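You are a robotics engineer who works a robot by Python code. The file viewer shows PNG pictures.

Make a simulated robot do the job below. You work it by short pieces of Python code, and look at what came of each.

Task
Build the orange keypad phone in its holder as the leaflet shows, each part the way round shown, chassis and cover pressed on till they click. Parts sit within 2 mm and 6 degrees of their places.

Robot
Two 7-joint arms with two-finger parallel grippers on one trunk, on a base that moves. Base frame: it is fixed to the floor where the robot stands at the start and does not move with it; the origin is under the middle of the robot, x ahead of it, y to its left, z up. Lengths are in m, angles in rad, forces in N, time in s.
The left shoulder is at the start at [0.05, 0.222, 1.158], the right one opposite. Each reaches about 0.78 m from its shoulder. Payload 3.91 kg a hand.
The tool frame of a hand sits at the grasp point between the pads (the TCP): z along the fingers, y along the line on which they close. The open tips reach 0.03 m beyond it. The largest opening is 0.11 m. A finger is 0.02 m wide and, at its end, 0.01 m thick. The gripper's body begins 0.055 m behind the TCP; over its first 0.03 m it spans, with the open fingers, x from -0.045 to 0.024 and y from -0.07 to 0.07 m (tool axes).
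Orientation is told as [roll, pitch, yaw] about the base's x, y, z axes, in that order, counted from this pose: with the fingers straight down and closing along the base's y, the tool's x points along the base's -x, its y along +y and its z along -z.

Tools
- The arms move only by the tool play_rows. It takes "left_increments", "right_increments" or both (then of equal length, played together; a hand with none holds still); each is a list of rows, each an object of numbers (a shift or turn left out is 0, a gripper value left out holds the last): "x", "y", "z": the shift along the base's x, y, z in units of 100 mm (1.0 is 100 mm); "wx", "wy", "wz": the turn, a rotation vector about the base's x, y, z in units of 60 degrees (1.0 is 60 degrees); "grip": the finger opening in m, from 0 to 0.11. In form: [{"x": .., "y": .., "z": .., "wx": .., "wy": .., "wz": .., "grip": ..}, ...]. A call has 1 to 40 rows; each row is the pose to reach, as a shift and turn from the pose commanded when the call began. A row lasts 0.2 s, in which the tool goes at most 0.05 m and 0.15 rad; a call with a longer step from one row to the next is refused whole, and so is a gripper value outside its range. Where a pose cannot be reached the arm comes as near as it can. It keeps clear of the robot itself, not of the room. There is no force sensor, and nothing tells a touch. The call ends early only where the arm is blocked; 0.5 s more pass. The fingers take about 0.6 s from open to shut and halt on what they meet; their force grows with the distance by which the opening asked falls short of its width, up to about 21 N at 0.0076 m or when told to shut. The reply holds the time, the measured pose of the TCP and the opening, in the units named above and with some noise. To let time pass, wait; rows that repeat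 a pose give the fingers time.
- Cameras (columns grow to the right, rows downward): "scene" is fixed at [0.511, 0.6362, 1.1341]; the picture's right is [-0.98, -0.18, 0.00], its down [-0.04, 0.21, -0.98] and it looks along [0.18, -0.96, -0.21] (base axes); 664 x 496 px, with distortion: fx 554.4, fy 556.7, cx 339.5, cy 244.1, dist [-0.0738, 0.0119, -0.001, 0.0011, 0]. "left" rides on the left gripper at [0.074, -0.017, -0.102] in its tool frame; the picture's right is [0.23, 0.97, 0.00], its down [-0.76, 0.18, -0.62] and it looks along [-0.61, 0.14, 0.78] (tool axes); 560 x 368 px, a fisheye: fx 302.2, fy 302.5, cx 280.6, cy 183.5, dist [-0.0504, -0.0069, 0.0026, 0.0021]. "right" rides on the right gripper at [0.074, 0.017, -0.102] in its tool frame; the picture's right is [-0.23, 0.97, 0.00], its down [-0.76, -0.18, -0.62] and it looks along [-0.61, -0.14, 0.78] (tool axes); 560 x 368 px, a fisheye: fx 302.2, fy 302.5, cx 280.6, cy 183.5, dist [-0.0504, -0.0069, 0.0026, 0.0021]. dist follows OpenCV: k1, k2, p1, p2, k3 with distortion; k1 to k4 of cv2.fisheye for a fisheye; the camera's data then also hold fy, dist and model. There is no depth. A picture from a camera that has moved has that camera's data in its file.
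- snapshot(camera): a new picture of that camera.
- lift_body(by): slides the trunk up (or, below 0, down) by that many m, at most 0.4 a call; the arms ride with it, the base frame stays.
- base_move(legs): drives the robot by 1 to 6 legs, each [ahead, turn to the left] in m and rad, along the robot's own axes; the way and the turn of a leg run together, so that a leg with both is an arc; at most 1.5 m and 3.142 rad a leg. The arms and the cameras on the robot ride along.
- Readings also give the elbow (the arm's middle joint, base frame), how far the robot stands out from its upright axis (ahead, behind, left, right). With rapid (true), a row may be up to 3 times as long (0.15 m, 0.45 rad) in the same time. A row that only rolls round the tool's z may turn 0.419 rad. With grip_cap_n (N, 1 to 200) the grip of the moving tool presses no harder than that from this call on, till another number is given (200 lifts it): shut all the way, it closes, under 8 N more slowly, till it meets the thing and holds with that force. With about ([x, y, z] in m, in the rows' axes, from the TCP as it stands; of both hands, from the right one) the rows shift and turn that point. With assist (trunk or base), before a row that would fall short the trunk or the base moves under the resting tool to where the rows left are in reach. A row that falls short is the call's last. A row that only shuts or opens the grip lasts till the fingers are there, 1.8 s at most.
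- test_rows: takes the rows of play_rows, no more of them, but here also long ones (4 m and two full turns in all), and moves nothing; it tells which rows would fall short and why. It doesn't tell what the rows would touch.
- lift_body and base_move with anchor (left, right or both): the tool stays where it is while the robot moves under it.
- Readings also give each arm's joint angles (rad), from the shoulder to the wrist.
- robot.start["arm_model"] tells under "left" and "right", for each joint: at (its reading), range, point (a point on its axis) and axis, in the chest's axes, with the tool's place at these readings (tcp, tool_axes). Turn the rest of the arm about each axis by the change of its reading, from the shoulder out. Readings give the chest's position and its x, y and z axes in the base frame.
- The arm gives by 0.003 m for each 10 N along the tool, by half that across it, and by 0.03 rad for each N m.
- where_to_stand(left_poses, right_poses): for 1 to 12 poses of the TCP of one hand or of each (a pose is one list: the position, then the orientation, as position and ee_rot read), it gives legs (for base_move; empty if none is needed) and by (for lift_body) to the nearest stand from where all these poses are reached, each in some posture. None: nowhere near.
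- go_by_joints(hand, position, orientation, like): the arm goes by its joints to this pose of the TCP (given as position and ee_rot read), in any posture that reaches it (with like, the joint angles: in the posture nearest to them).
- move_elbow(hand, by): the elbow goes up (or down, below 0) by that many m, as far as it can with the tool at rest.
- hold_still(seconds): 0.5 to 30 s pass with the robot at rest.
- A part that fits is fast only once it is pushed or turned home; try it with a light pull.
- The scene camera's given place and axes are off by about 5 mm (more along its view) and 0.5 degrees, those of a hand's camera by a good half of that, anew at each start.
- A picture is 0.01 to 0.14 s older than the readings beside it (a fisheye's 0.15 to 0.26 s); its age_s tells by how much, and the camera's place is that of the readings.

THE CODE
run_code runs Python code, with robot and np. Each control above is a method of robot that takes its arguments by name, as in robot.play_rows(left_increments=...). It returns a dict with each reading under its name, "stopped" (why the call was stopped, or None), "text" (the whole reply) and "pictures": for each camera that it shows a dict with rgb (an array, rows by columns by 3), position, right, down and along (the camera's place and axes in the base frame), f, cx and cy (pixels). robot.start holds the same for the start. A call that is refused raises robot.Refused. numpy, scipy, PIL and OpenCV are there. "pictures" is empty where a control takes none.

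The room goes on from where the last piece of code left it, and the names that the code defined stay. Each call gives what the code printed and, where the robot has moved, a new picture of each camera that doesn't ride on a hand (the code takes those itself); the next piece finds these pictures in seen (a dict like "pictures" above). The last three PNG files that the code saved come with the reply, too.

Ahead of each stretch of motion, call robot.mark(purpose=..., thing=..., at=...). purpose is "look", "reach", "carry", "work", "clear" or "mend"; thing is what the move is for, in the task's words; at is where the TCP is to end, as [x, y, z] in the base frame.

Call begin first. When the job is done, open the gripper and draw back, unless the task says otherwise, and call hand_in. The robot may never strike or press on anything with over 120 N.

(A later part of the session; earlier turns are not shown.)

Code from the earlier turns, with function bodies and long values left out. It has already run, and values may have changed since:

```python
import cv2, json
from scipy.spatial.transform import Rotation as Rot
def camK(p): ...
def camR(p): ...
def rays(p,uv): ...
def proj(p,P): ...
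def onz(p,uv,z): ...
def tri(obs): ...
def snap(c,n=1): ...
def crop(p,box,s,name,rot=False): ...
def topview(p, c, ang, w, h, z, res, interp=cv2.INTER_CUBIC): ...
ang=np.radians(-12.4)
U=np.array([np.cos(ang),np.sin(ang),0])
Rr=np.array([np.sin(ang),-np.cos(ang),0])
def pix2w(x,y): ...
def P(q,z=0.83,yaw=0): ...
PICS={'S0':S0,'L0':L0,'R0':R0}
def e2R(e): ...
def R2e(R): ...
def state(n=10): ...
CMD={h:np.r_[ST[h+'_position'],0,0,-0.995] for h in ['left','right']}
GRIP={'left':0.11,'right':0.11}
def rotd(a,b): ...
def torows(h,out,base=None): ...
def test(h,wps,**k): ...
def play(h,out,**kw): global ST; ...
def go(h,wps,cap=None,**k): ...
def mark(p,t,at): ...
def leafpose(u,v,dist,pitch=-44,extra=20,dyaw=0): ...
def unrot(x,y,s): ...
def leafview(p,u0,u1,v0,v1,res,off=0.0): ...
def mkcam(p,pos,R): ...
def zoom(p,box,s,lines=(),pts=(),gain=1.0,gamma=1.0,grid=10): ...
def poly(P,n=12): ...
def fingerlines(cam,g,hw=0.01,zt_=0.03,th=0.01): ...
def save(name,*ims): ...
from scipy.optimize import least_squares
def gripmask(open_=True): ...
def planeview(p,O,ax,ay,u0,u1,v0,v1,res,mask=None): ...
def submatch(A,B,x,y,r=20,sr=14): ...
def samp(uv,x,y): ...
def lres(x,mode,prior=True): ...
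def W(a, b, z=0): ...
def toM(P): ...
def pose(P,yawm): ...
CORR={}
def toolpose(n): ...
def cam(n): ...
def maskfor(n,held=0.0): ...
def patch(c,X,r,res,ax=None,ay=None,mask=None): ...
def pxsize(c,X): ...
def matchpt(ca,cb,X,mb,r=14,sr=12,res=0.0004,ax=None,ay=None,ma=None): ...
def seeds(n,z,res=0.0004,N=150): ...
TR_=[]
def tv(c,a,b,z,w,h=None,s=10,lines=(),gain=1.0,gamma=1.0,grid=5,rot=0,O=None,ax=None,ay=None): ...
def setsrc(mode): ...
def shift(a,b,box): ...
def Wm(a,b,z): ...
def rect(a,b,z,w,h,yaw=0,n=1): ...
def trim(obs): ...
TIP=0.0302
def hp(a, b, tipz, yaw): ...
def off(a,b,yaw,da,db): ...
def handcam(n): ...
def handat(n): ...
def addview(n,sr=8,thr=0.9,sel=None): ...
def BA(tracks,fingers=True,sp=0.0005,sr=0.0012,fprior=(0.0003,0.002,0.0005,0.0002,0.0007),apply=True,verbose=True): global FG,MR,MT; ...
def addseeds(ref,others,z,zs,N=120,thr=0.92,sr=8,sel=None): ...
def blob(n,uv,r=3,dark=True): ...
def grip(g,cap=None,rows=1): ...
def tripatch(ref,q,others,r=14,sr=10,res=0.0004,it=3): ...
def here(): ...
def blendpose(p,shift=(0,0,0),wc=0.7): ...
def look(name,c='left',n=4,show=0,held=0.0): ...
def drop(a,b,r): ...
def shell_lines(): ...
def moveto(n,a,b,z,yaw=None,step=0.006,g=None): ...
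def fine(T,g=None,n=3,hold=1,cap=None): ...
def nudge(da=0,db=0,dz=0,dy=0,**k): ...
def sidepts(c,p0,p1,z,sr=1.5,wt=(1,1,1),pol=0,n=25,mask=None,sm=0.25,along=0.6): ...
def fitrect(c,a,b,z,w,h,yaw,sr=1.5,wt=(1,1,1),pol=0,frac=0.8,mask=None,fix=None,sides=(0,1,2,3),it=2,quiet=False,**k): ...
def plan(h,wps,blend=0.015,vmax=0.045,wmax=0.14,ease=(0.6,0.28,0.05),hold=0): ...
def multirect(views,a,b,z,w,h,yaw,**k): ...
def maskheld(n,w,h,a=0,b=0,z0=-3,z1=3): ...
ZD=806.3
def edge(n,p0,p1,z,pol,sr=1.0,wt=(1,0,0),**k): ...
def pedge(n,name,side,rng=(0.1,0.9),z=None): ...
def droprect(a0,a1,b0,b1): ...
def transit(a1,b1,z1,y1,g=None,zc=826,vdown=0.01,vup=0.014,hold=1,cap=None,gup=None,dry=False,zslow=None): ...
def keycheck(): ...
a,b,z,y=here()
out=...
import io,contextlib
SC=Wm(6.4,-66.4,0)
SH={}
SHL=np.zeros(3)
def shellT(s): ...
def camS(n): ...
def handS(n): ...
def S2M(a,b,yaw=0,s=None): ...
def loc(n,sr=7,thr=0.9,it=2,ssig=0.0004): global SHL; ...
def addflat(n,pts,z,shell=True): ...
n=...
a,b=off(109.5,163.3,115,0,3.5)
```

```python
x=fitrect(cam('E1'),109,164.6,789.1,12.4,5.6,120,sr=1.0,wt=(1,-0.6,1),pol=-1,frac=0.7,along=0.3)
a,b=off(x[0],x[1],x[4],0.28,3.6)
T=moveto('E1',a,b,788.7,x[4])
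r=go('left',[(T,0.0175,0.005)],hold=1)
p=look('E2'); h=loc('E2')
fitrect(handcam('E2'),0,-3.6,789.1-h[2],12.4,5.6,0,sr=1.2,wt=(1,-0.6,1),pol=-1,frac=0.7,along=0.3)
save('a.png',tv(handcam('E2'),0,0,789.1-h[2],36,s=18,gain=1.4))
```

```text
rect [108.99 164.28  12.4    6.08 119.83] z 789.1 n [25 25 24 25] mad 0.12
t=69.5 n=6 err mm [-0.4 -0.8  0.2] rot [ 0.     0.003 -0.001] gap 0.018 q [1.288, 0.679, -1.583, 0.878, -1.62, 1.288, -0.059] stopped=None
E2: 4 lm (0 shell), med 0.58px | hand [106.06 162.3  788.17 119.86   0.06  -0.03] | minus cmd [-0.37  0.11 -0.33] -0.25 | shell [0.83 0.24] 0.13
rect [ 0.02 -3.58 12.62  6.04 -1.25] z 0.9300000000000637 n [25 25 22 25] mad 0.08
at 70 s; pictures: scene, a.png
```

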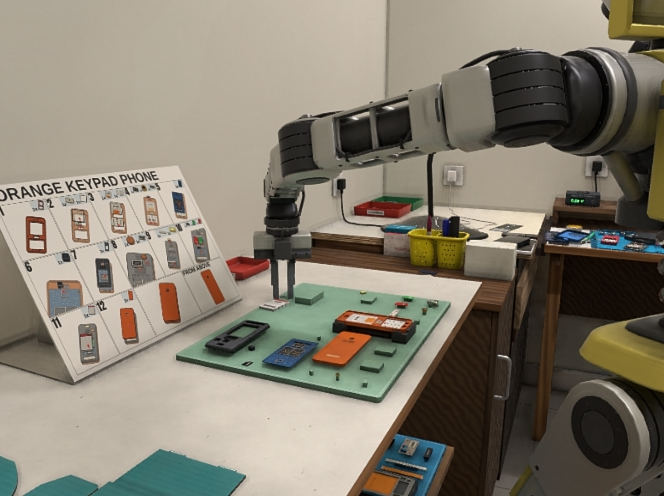

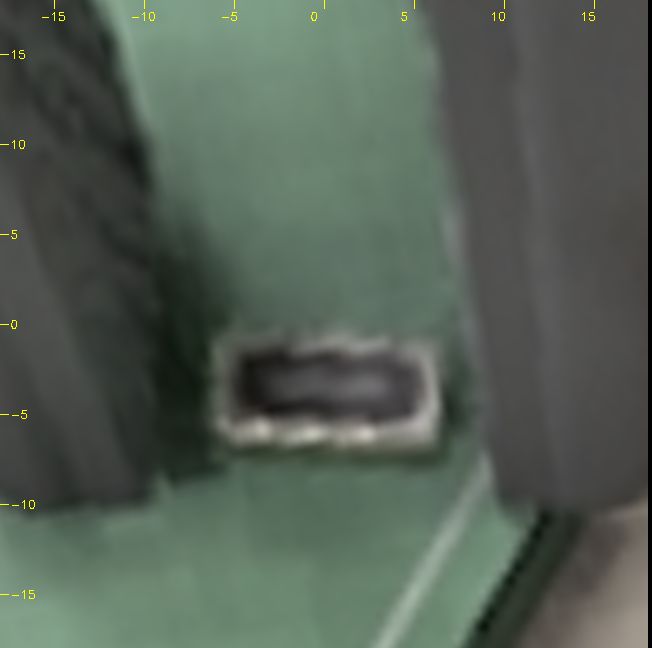

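```python
r=grip(0.0095,cap=4)
p=look('E3')
fitrect(handcam('E3'),0,-3.6,0.7,12.4,5.6,0,sr=1.2,wt=(1,-0.6,1),pol=-1,frac=0.6,along=0.3,sides=(0,2,3),fix=False)
fitrect(handcam('E2'),0,-3.6,0.7,12.4,5.6,0,sr=1.2,wt=(1,-0.6,1),pol=-1,frac=0.6,along=0.3,sides=(0,2,3),fix=False)
save('a.png',tv(handcam('E2'),0,-2,0.7,26,s=22,gain=1.4),tv(handcam('E3'),0,-2,0.7,26,s=22,gain=1.4))
```

```text
t=70.7 n=1 err mm [-0.3 -0.7  0.2] rot [ 0.     0.003 -0.001] gap 0.0125 q [1.288, 0.681, -1.583, 0.878, -1.62, 1.288, -0.061] stopped=None
rect [-0.94 -3.58 12.4   4.07  7.88] z 0.7 n [17  0 21 17] mad 0.06
rect [-0.14 -3.43 12.4   6.05 -1.28] z 0.7 n [25  0 21 25] mad 0.06
at 71 s; pictures: scene, a.png
```

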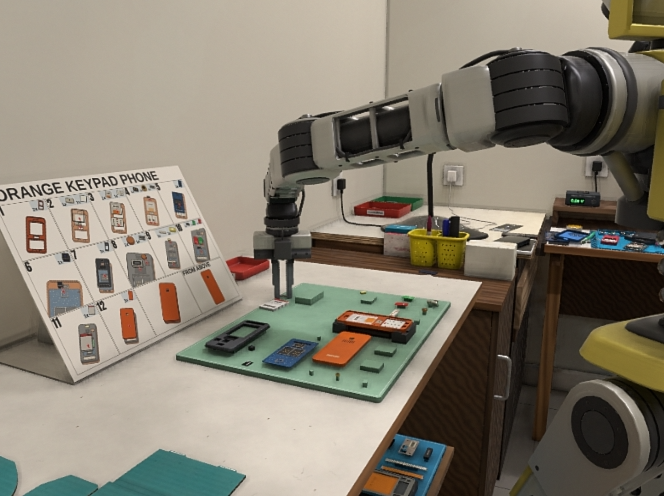

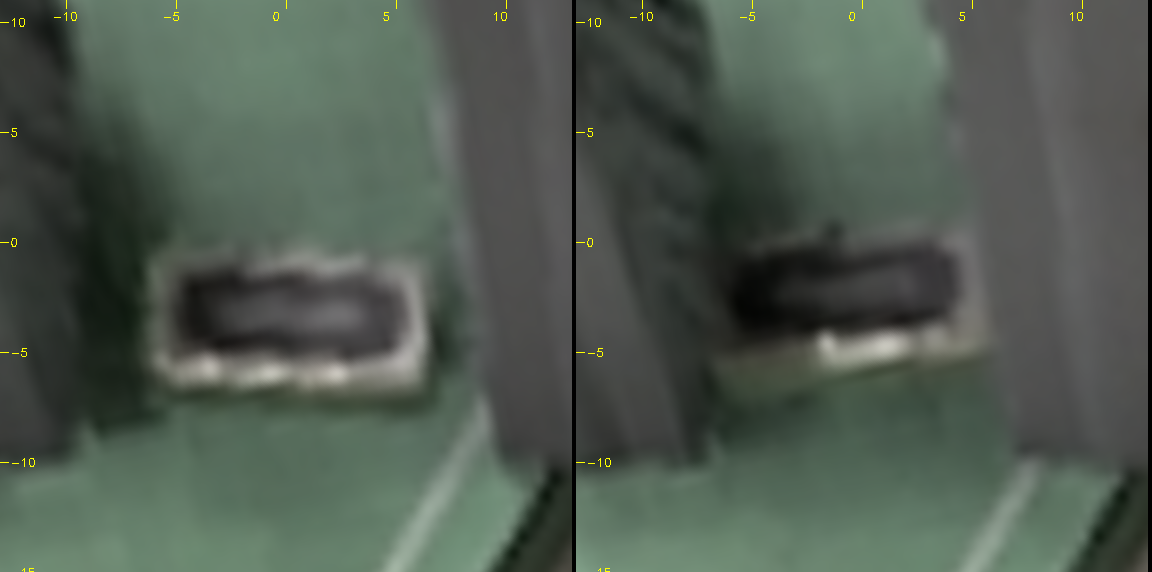

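```python
p=look('E3b',n=8)
save('a.png',zoom(PICS['E2'],(258,115,308,160),13,gain=1.7),zoom(PICS['E3b'],(258,115,308,160),13,gain=1.7))
S1=snap('scene',6); crop(S1,(262,280,312,315),20,'b.png')
```

```text
at 71 s; pictures: a.png, b.png
```

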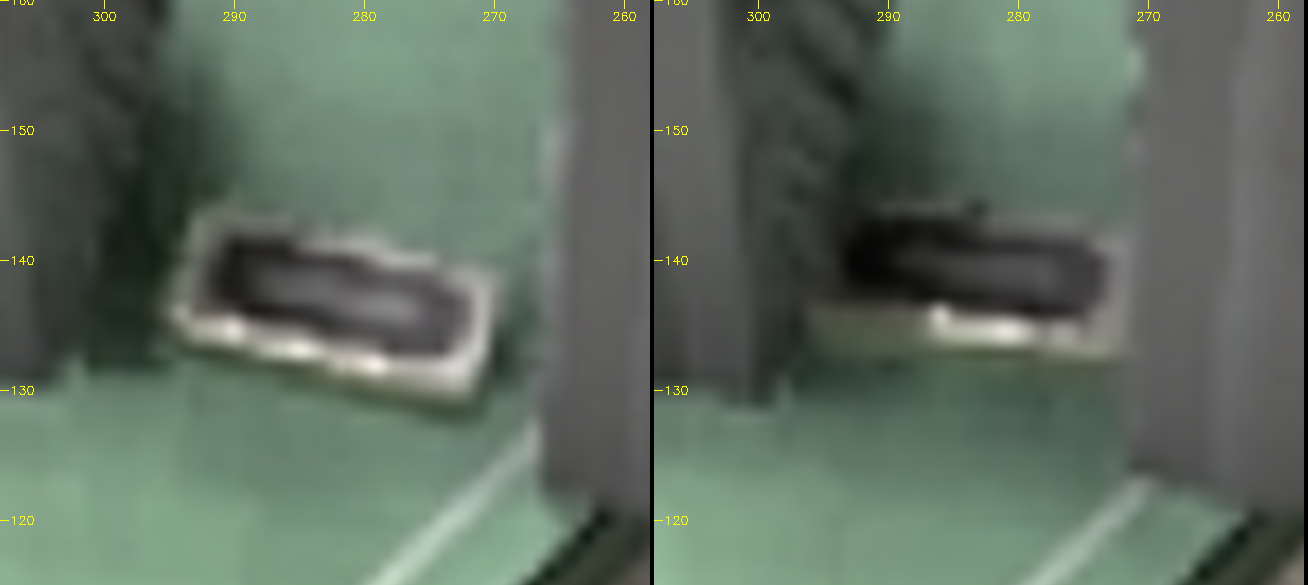

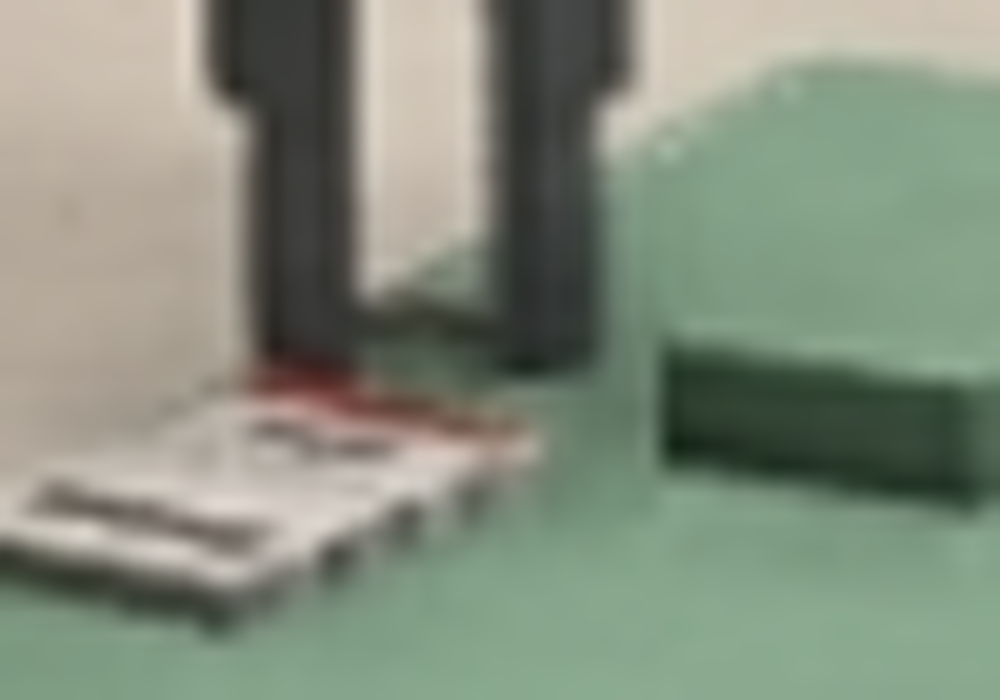

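```python
mark('mend','earpiece',CMD['left'])
r=nudge(0,0,-0.5,n=1,hold=2,g=0.0162)
p=look('E4'); h=loc('E4')
fitrect(handcam('E4'),0,-3.2,788.8-h[2],12.4,5.6,0,sr=1.6,wt=(1,-0.6,1),pol=-1,frac=0.6,along=0.3)
save('a.png',tv(handcam('E4'),0,-2,1.2,26,s=22,gain=1.4))
```

```text
t=71.9 n=3 err mm [-0.5 -0.9  0.3] rot [ 0.     0.003 -0.001] gap 0.0178 q [1.288, 0.679, -1.581, 0.878, -1.62, 1.286, -0.061] stopped=None
E4: 5 lm (0 shell), med 0.82px | hand [106.43 162.26 787.81 119.94   0.07  -0.03] | minus cmd [-0.    0.07 -0.19] -0.17 | shell [0.83 0.24] 0.13
rect [-0.09 -3.35 12.63  6.13  1.26] z 0.9900000000000091 n [25 25 25 25] mad 0.1
at 72 s; pictures: scene, a.png
```

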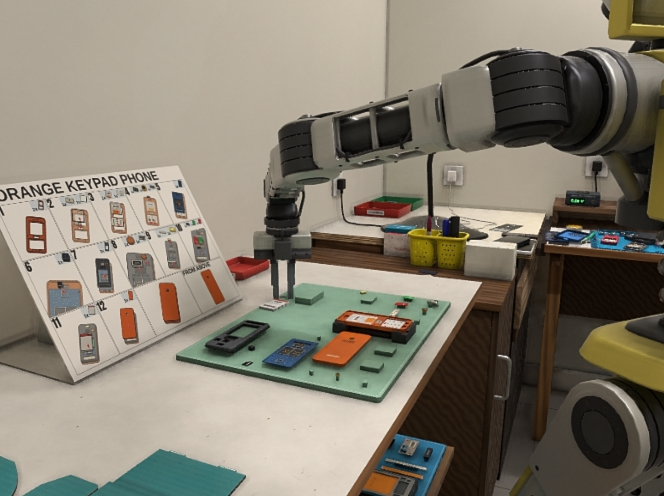

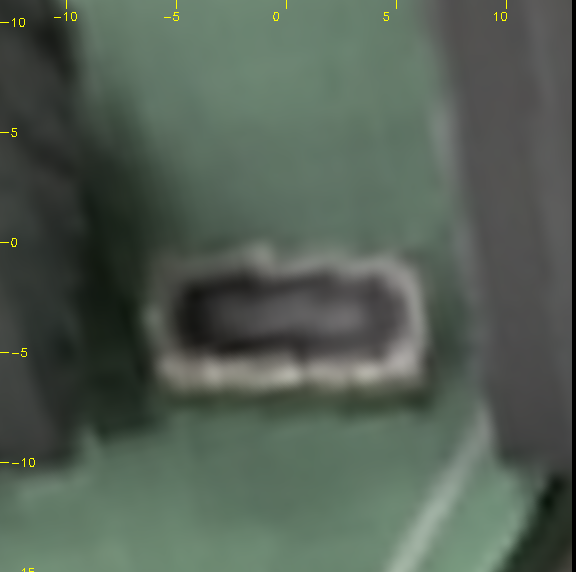

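```python
r=grip(0.0112,cap=2)
p=look('E5')
fitrect(handcam('E5'),0,-3.3,1.0,12.4,5.6,0,sr=1.4,wt=(1,-0.6,1),pol=-1,frac=0.6,along=0.3,sides=(0,2,3))
save('a.png',tv(handcam('E4'),0,-2,1.0,26,s=22,gain=1.4),tv(handcam('E5'),0,-2,1.0,26,s=22,gain=1.4))
```

```text
t=72.5 n=1 err mm [-0.4 -0.8  0.3] rot [ 0.     0.003 -0.001] gap 0.013 q [1.288, 0.679, -1.581, 0.878, -1.62, 1.286, -0.061] stopped=None
rect [-1.22 -4.   12.4   4.24  4.96] z 1.0 n [23  0  2 11] mad 0.08
at 73 s; pictures: scene, a.png
```

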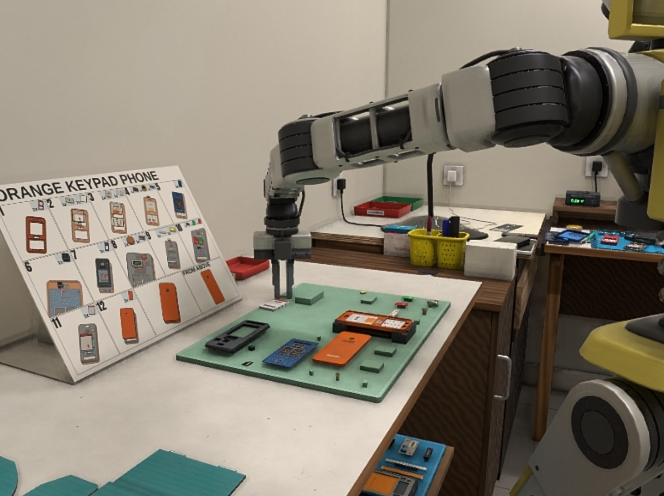

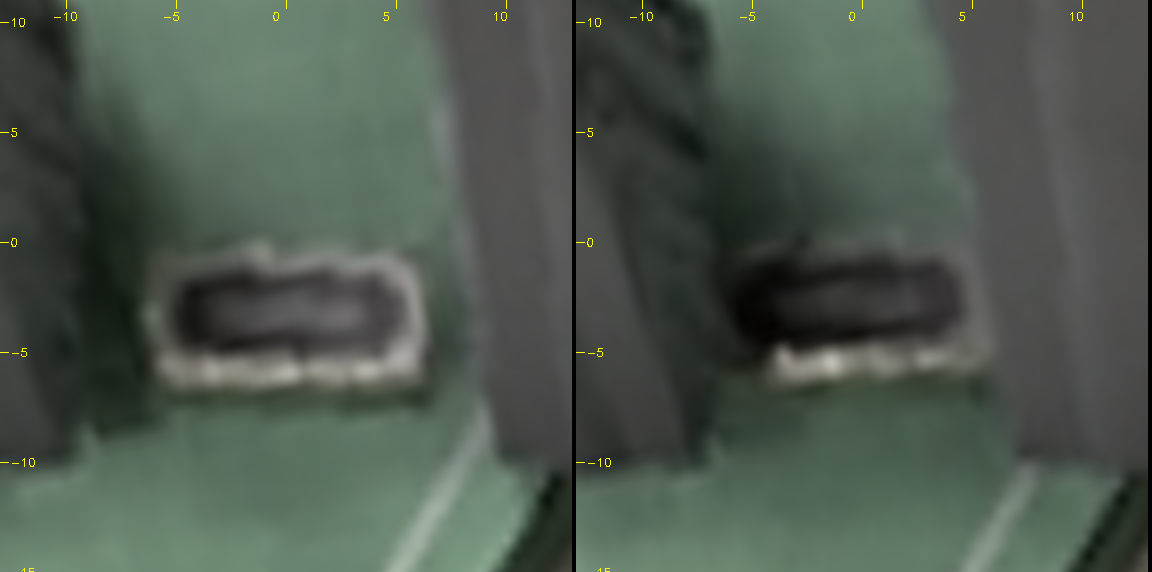

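```python
def transit(a1,b1,z1,y1,g=None,zc=830,vdown=0.006,vup=0.014,hold=1,cap=None,gup=None,dry=False,vert=9):
    a,b,z,y=here(); zc=max(zc,z1+vert+5)
    wps=[(hp(a,b,max(z+4,zc-8),y),gup,vup),(hp(a+(a1-a)*0.12,b+(b1-b)*0.12,zc,y+(y1-y)*0.12),None,0.03),(hp(a1+(a-a1)*0.06,b1+(b-b1)*0.06,zc,y1+(y-y1)*0.03),g,0.045)]
    if zc-5>z1+vert+6: wps+=[(hp(a1,b1,zc-6,y1),g,0.025)]
    wps+=[(hp(a1,b1,z1+vert,y1),g,0.018),(hp(a1,b1,z1,y1),g,vdown)]
    if dry: return test('left',wps,blend=0.006)
    return go('left',wps,blend=0.006,hold=hold,cap=cap)
drop(109,164,12)
mark('carry','earpiece',hp(6.7,-18.6,807.8,180))
r=transit(6.9,-18.9,816.5,180,vup=0.012)
p=look('E6',held=0.008,show=2.5); h=loc('E6'); print(handS('E6'))
save('a.png',tv(camS('E6'),6.4,-25,ZD,64,56,s=14,gain=1.6,gamma=0.8,lines=shell_lines()),tv(handcam('E6'),0,-2,1.0,26,s=20,gain=1.6))
```

```text
t=75.8 n=16 err mm [ 0.7  0.1 -1.5] rot [ 0.002  0.002 -0.004] gap 0.013 q [1.264, 1.225, -1.644, 2.039, -1.833, 1.302, 1.627] stopped=None
E6: 38 lm (0 shell), med 0.21px | hand [  6.41 -18.9  815.79 179.72  -0.07  -0.02] | minus cmd [-0.49  0.   -0.71] -0.28 | shell [0.83 0.24] 0.13
[  5.68 -19.14 815.79 179.59  -0.07  -0.02]
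at 76 s; pictures: scene, E6.png, a.png
```

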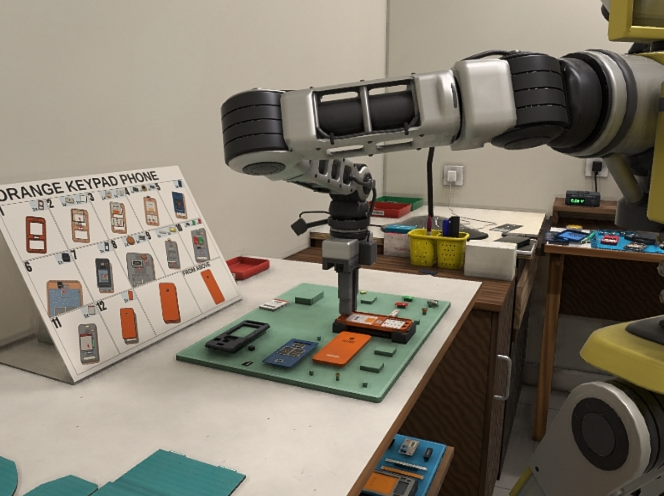

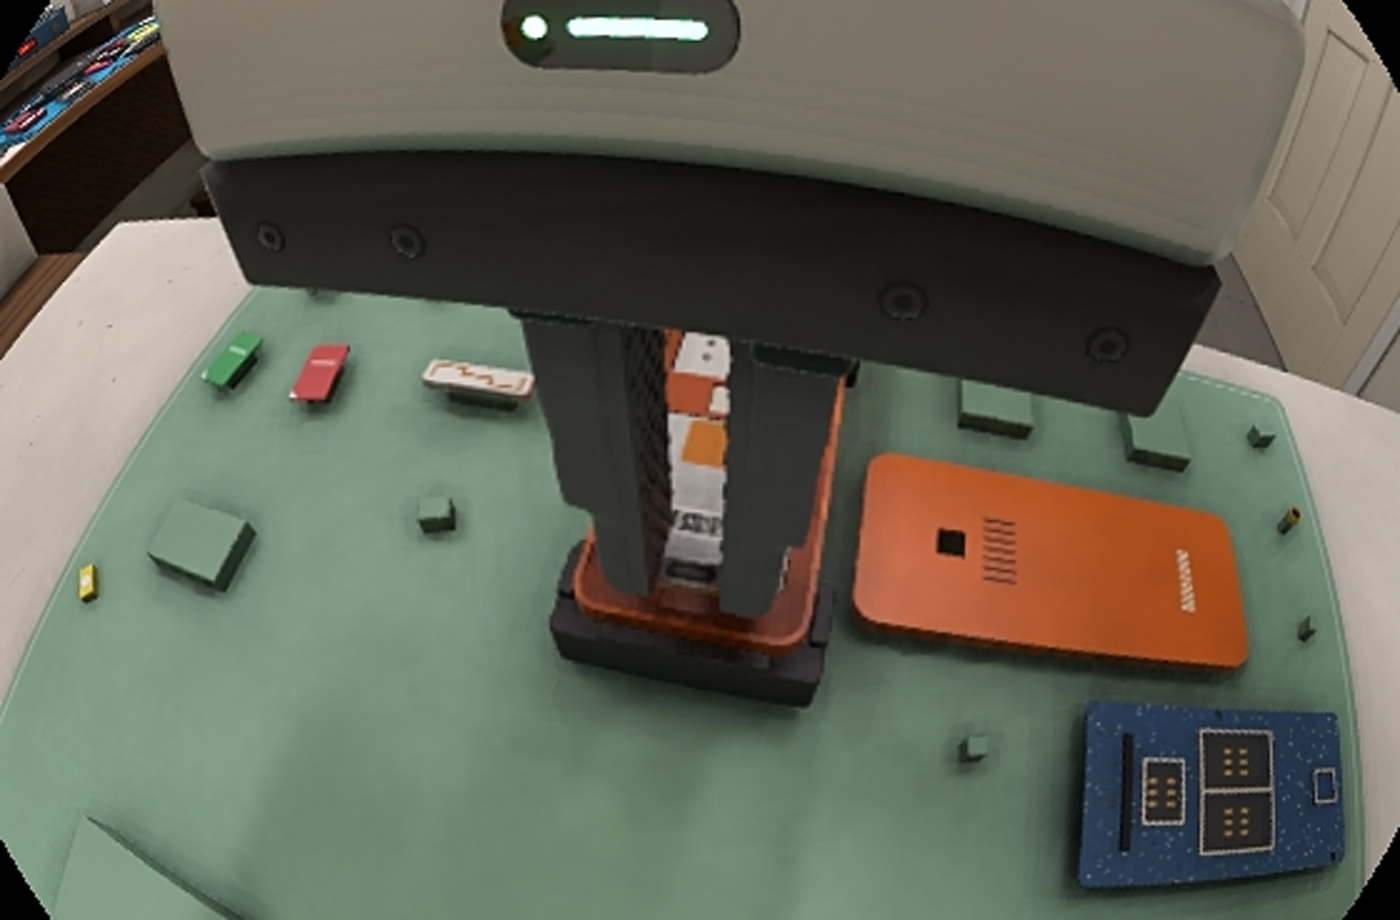

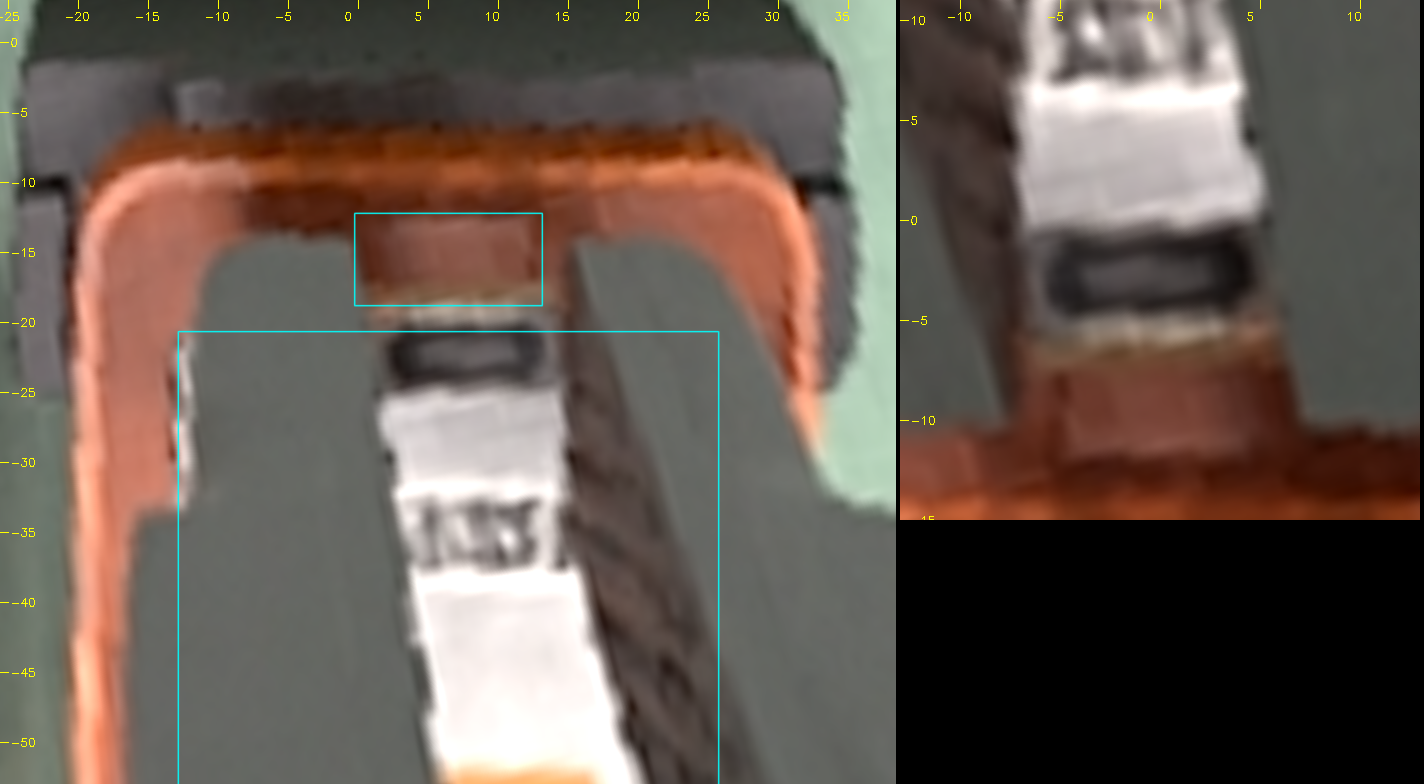

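```python
def prof(c,p0,p1,z,wid=2.0,wt=(1,0,0),name=None):
    p0=np.array(p0,float); p1=np.array(p1,float); L=np.linalg.norm(p1-p0); d=(p1-p0)/L; nr=np.array([d[1],-d[0]])
    t=np.arange(0,L,0.05); Q=p0+t[None,:,None]*d+np.linspace(-wid/2,wid/2,21)[:,None,None]*nr
    uv=proj(c,(W(0,0,z/1000)+Q[...,:1]*Rr/1000+Q[...,1:]*U/1000).reshape(-1,3)).reshape(21,-1,2).astype(np.float32)
    v=cv2.remap((c['f32']*np.array(wt,np.float32)).sum(2),uv[...,0],uv[...,1],cv2.INTER_CUBIC).mean(0)
    from scipy.ndimage import gaussian_filter1d
    from scipy.signal import find_peaks
    g=gaussian_filter1d(v,4,order=1)*20; pk,_=find_peaks(np.abs(g),height=0.18*np.abs(g).max(),distance=8); i=0 if abs(d[0])>abs(d[1]) else 1
    print(name or '',' '.join(f'{(p0+t[k]*d)[i]:.2f}({g[k]:+.0f})' for k in pk))
c=camS('E6')
prof(c,(-4,-14),(16,-14),ZD,2.0,(1,1,1),'ear a'); prof(c,(6,-4),(6,-19),ZD,7,(1,1,1),'ear b')
prof(c,(-24,-20),(-12,-20),808.5,6,(1,-1,0),'rim l'); prof(c,(27,-18),(37,-18),808.5,4,(1,-1,0),'rim r')
prof(c,(9,-27),(9,-56),ZD,5,(0,0,1),'lcd b')
c=camS('K3'); prof(c,(9,-27),(9,-56),ZD,5,(0,0,1),'K3 lcd b'); prof(c,(-24,-40),(-12,-40),808.5,6,(1,-1,0),'K3 rim l'); prof(c,(27,-40),(37,-40),808.5,4,(1,-1,0),'K3 rim r')
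c=camS('N5'); prof(c,(-4,-15.5),(16,-15.5),ZD,3.0,(1,1,1),'N5 ear a'); prof(c,(6,-4),(6,-23),ZD,7,(1,1,1),'N5 ear b')
c=handcam('E6'); prof(c,(-9,-2.7),(7,-2.7),1.5,1.5,(1,1,1),'part a'); prof(c,(-3.5,2),(-3.5,-9),1.5,1.5,(1,1,1),'part b left'); prof(c,(2.5,2),(2.5,-9),1.5,1.5,(1,1,1),'part b right')
c=handcam('E4'); prof(c,(-9,-3.2),(8,-3.2),1.0,1.5,(1,1,1),'E4 part a'); prof(c,(-3,2),(-3,-9),1.0,1.5,(1,1,1),'E4 part b left'); prof(c,(3,2),(3,-9),1.0,1.5,(1,1,1),'E4 part b right')
```

```text
ear a -3.80(-11) -0.40(-39) 0.80(+17) 2.35(+29) 3.40(+21) 4.55(+16) 9.55(-15) 12.20(-60) 13.30(+24) 15.60(+30)
ear b -8.45(+57) -10.20(-40) -12.55(+83) -18.60(+103)
rim l -20.15(+36) -18.35(-12) -12.50(-17)
rim r 27.40(+14) 30.25(+12) 32.20(-34) 34.85(-13)
lcd b -31.10(+36) -32.80(-82) -34.10(+29) -36.10(-42) -37.80(+89) -39.05(-39) -52.10(-64)
K3 lcd b -31.05(+47) -32.55(-119) -37.60(+106) -39.00(-45) -51.95(-98)
K3 rim l -19.55(+49) -17.95(-12) -12.65(-40)
K3 rim r 29.75(-11) 31.10(+20) 32.70(-58)
N5 ear a -0.40(-72) 12.30(-42) 13.35(+160)
N5 ear b -5.25(+177) -6.60(-162) -8.60(+78) -12.20(-101) -13.95(+100) -20.65(-154) -22.45(+133)
part a -8.10(-26) -6.65(+85) -5.55(-77) -3.80(+48) -0.30(-20) 2.55(-54) 4.65(+98)
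part b left -0.70(-183) -2.45(+60) -3.65(-48) -5.05(+169) -6.55(-61)
part b right 1.20(+45) -0.45(-246) -3.65(-53) -5.15(+153) -6.15(-135)
E4 part a -6.55(+154) -5.25(-118) -3.55(+61) 3.45(-64) 5.45(+157) 6.25(-204)
E4 part b left -0.30(+52) -1.40(-125) -2.40(+53) -5.20(+275) -6.45(-205) -7.70(+69)
E4 part b right -0.55(+76) -1.45(-141) -2.75(+65) -3.90(-73) -5.30(+179) -6.35(-210) -7.90(+102)
at 76 s; pictures: none, as the robot has not moved
```

```python
def movS(n,a,b,z,yaw=None):
    h=handS(n); c=here(); dy=0 if yaw is None else (yaw-h[3]+180)%360-180
    return hp(c[0]+a-h[0],c[1]+b-h[1],c[2]+z-h[2],c[3]+dy)
r=fine(movS('E6',5.92,-18.7,807.9),n=5,hold=1)
p=look('E7',held=0.008); h=loc('E7'); print(handS('E7'))
save('a.png',tv(camS('E7'),6.4,-18,ZD,40,30,s=20,gain=1.8,gamma=0.8,lines=shell_lines()),tv(handcam('E7'),0,-2,1.0,26,s=20,gain=1.6))
```

```text
t=77.1 n=6 err mm [1.2 0.5 0.6] rot [ 0.002 -0.002  0.007] gap 0.013 q [1.25, 1.22, -1.648, 2.026, -1.845, 1.286, 1.634] stopped=None
E7: 34 lm (0 shell), med 0.24px | hand [   6.3   -17.94  809.68 -179.82   -0.02    0.11] | minus cmd [-0.84  0.52  1.07] 0.18 | shell [0.83 0.24] 0.13
[   5.58  -18.18  809.68 -179.95   -0.02    0.11]
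at 77 s; pictures: scene, a.png
```

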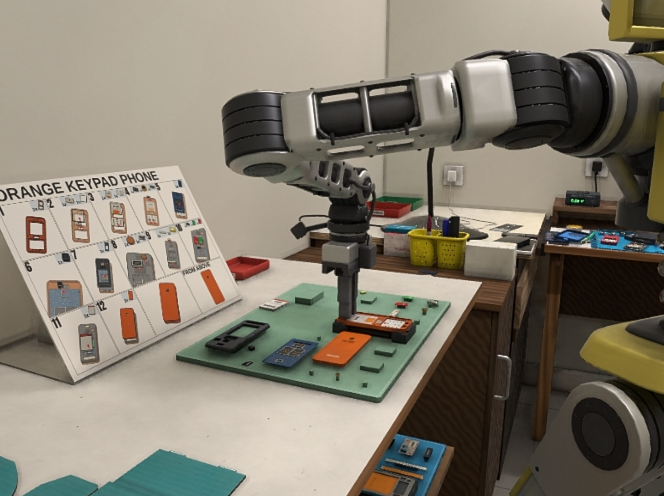

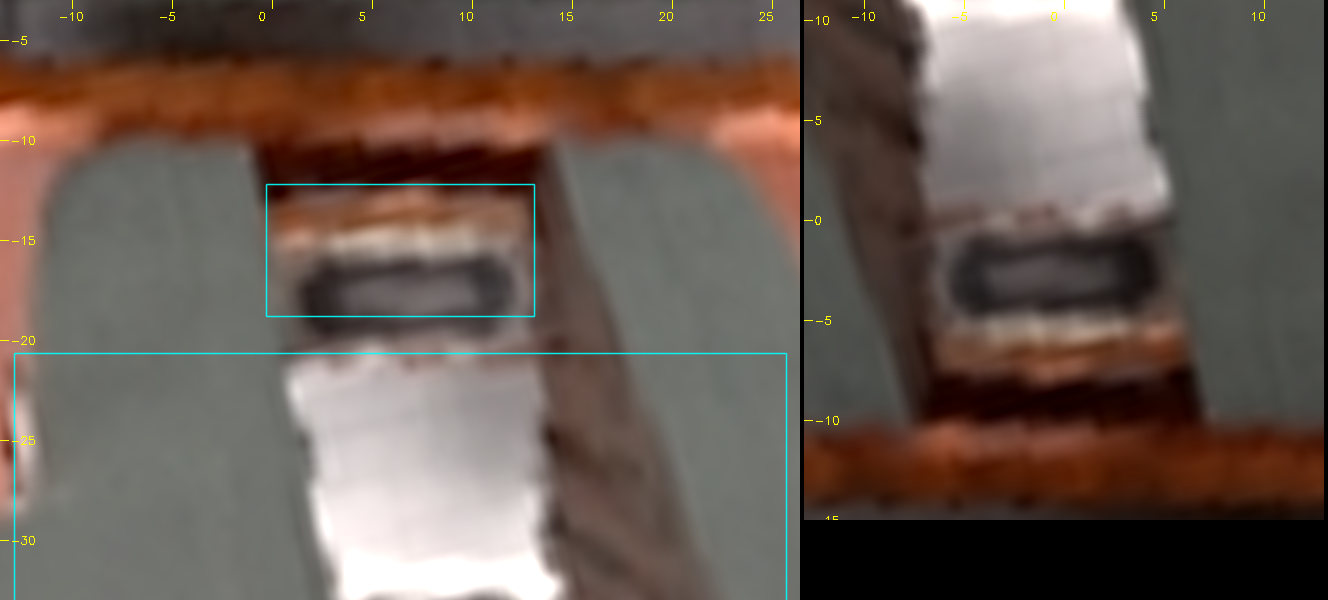

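```python
a,b,z,y=here()
mark('mend','earpiece',hp(a,b-0.6,z,y))
out=np.array([np.r_[hp(a+0.1,b-db,z+dz,y),GRIP['left']] for db,dz in[(0.3,1.6),(0.7,2.2),(0.7,1.4),(0.7,0.5),(0.7,0.1),(0.7,0.1)]])
r=play('left',out)
p=look('E8',held=0.008); h=loc('E8'); print(handS('E8'))
save('a.png',tv(camS('E8'),6.4,-18,ZD,40,30,s=20,gain=1.8,gamma=0.8,lines=shell_lines()),tv(handcam('E8'),0,-2,1.0,26,s=20,gain=1.6))
```

```text
t=78.4 n=6 err mm [ 1.  -0.9 -0.8] rot [0.003 0.    0.004] gap 0.013 q [1.246, 1.216, -1.649, 2.026, -1.847, 1.285, 1.635] stopped=None
E8: 37 lm (0 shell), med 0.25px | hand [   6.79  -19.02  808.01 -179.85   -0.07    0.02] | minus cmd [-0.45  0.14 -0.7 ] 0.15 | shell [0.83 0.24] 0.13
[   6.06  -19.26  808.01 -179.98   -0.07    0.02]
at 78 s; pictures: scene, a.png
```

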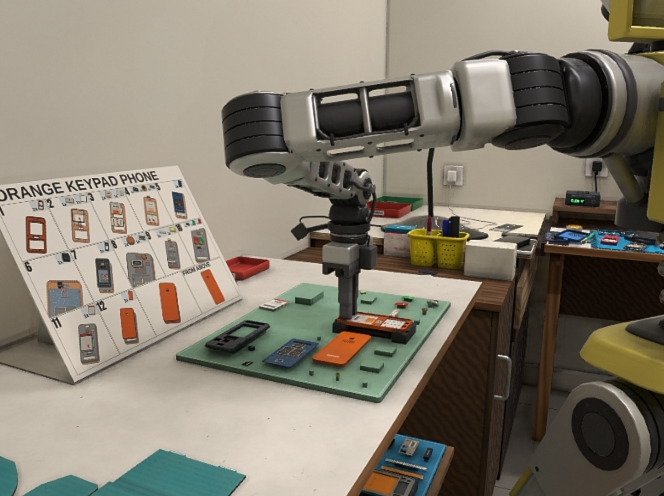

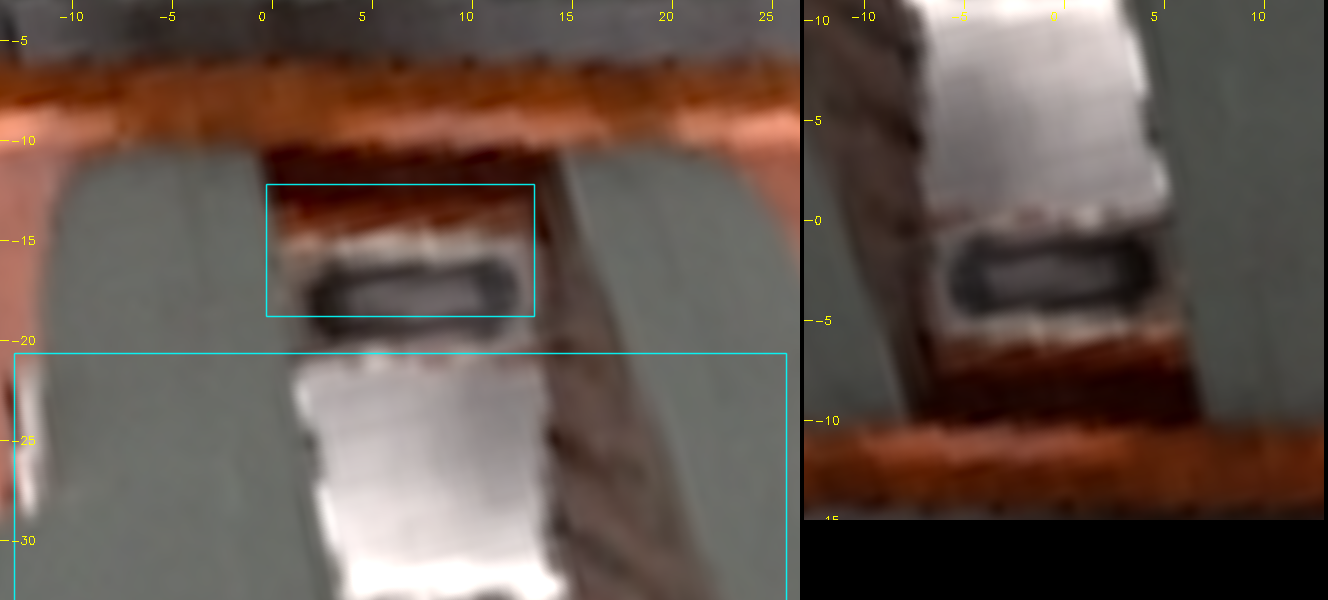

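```python
r=nudge(-0.1,0.85,0,n=2,hold=1)
p=look('E9',held=0.008); h=loc('E9'); hs=handS('E9'); c=off(hs[0],hs[1],hs[3],-0.38,-3.1); print('part',np.round(c,2)); n='E9'
if abs(c[0]-6.3)<0.35 and abs(c[1]+15.6)<0.33:
    mark('clear','earpiece',CMD['left'])
    r=grip(0.016,rows=2); p=look('E10',held=0.008); loc('E10'); n='E10'
save('a.png',tv(camS(n),6.4,-18,ZD,40,30,s=20,gain=1.8,gamma=0.8,lines=shell_lines()),tv(handcam(n),0,-2,1.0,26,s=20,gain=1.6))
```

```text
t=79.1 n=3 err mm [ 1.  -0.2 -0.8] rot [0.001 0.001 0.004] gap 0.013 q [1.246, 1.218, -1.648, 2.025, -1.845, 1.283, 1.632] stopped=None
E9: 33 lm (0 shell), med 0.19px | hand [   6.36  -18.15  808.05 -179.85   -0.05   -0.  ] | minus cmd [-0.78  0.16 -0.66] 0.15 | shell [0.83 0.24] 0.13
part [  6.01 -15.29]
t=79.8 n=2 err mm [ 1.1 -0.2 -0.8] rot [0.001 0.001 0.006] gap 0.0155 q [1.246, 1.218, -1.648, 2.025, -1.847, 1.285, 1.632] stopped=None
E10: 34 lm (0 shell), med 0.23px | hand [   6.33  -18.06  808.07 -179.83   -0.07    0.03] | minus cmd [-0.81  0.25 -0.64] 0.17 | shell [0.83 0.24] 0.13
at 80 s; pictures: scene, a.png
```

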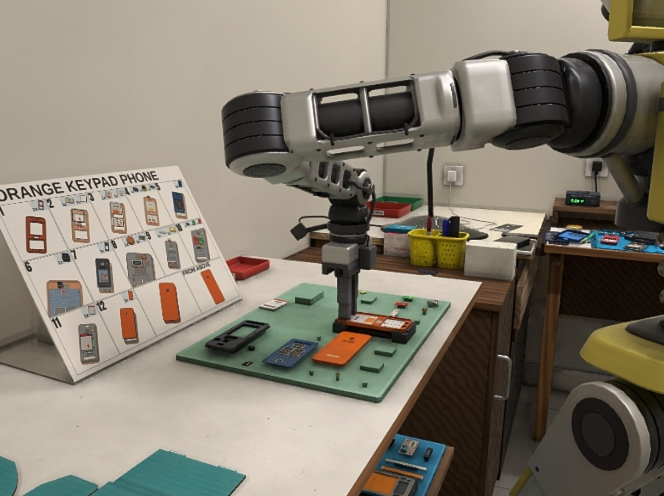

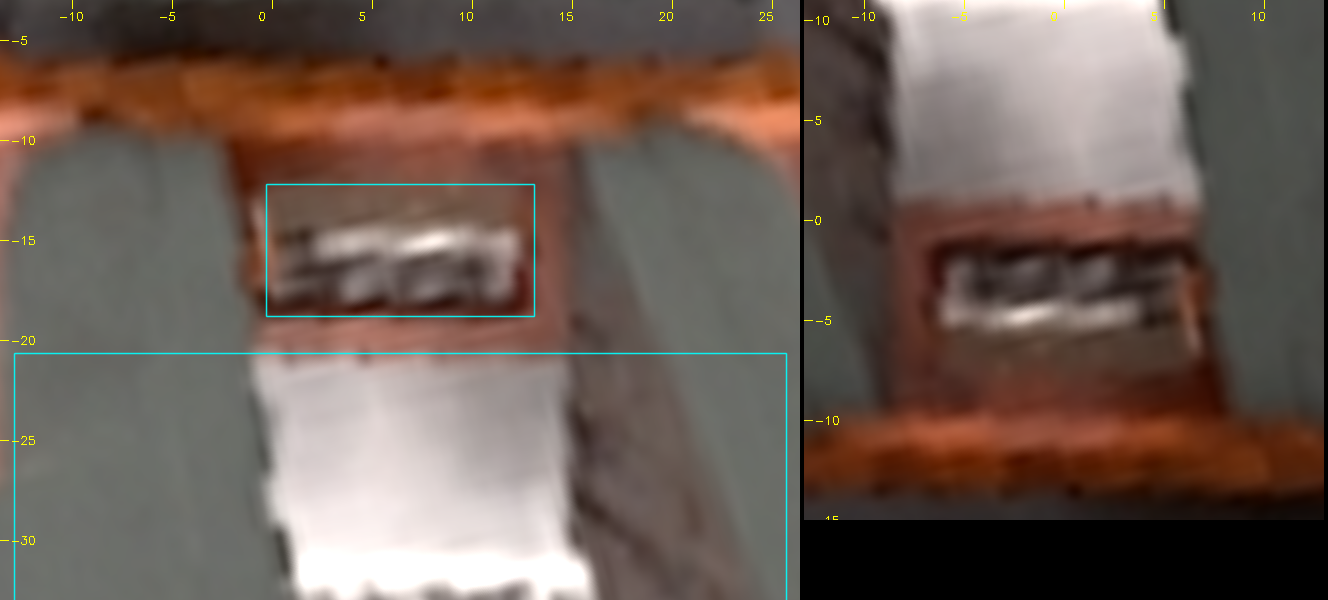

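```python
a,b,z,y=here()
mark('mend','earpiece',hp(a,b-3,z,y))
seq=[(0.4,1.8,0.016),(0.6,2.9,0.016),(0.7,2.9,0.003),(0.8,2.8,0.003),(1.2,1.7,0.003),(2.0,0.9,0.003),(2.8,0.2,0.003),(3.2,-0.1,0.003),(3.2,-0.1,0.003)]
r=play('left',np.array([np.r_[hp(a+0.3,b-db,z+dz,y),g] for db,dz,g in seq]),grip_cap_n=8)
p=look('E11'); loc('E11')
a,b,z,y=here(); mark('clear','earpiece',hp(a,b,822,y))
r=go('left',[(hp(a+1,b-8,822,y-4),0.016,0.01)],hold=1)
p=look('E12'); loc('E12'); n='E12'
save('a.png',tv(camS(n),6.4,-18,ZD,40,30,s=24,gain=1.6,gamma=0.8,lines=shell_lines()))
```

```text
t=82.8 n=9 err mm [ 1.1  0.4 -0.9] rot [0.001 0.001 0.004] gap 0.0021 q [1.241, 1.216, -1.648, 2.035, -1.852, 1.285, 1.644] stopped=None
E11: 33 lm (0 shell), med 0.24px | hand [   6.8   -21.17  807.72 -179.79   -0.02    0.03] | minus cmd [-0.64  0.34 -0.89] 0.21 | shell [0.83 0.24] 0.13
t=84.4 n=6 err mm [ 0.6  0.5 -1.2] rot [ 0.002 -0.002 -0.002] gap 0.0155 q [1.262, 1.229, -1.632, 2.077, -1.838, 1.318, 1.593] stopped=None
E12: 38 lm (0 shell), med 0.19px | hand [  7.54 -28.55 820.94 175.84  -0.01   0.12] | minus cmd [-0.9   0.96 -1.06] -0.16 | shell [0.83 0.24] 0.13
at 84 s; pictures: scene, a.png
```

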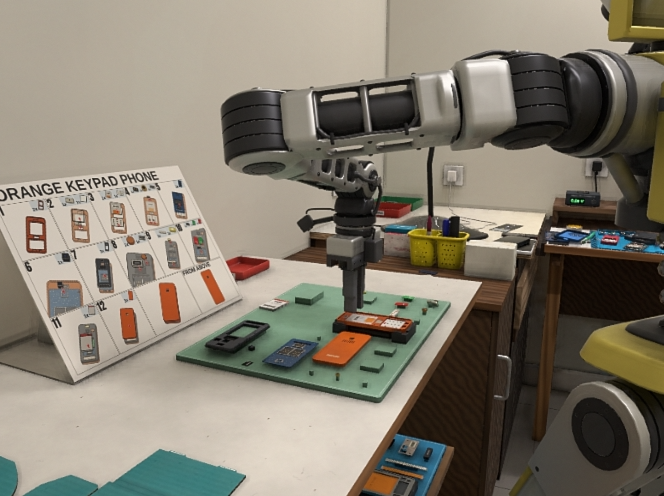

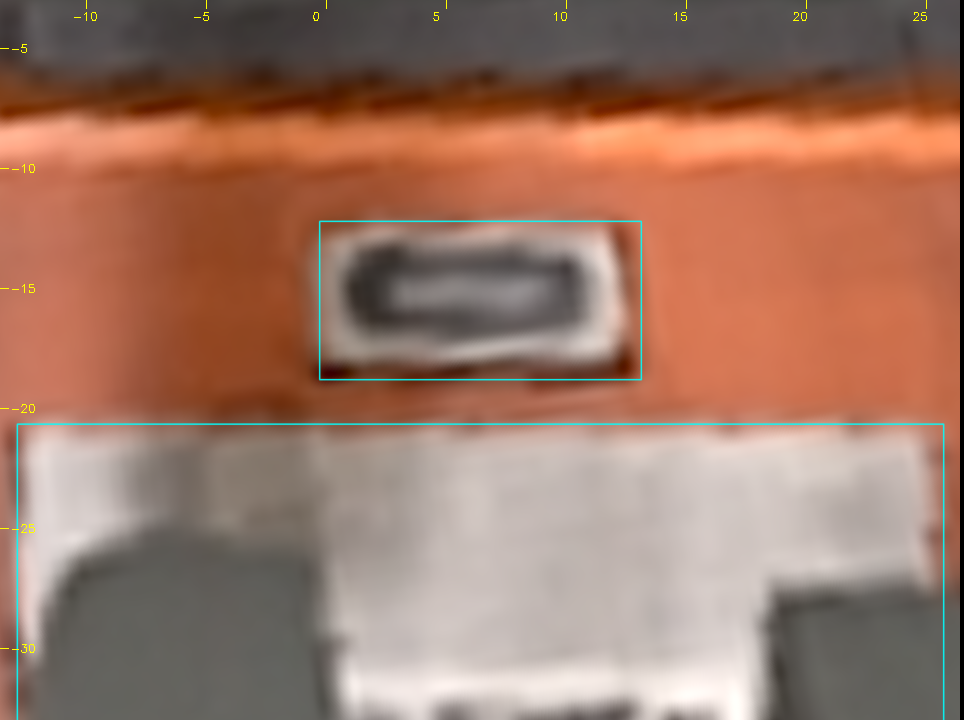

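```python
a,b=off(206,-124,35,0.3,6.3)
transit(a,b,801,35,g=0.016,zc=830,dry=True)
mark('reach','charging socket',hp(a,b,788.5,35))
r=transit(a,b,801,35,g=0.016,zc=830,vdown=0.008)
p=look('J1',show=2.5); h=loc('J1')
save('a.png',tv(cam('J1'),195,-124,789.5,56,44,s=20,gain=1.4,gamma=0.8))
```

```text
23 rows: every row is in reach
t=89.3 n=24 err mm [0.7 0.4 1.4] rot [-0.004 -0.002 -0.   ] gap 0.0155 q [1.367, 0.496, -1.758, 1.684, -1.791, 1.312, -0.52] stopped=None
J1 no landmarks
at 89 s; pictures: scene, J1.png, a.png
```

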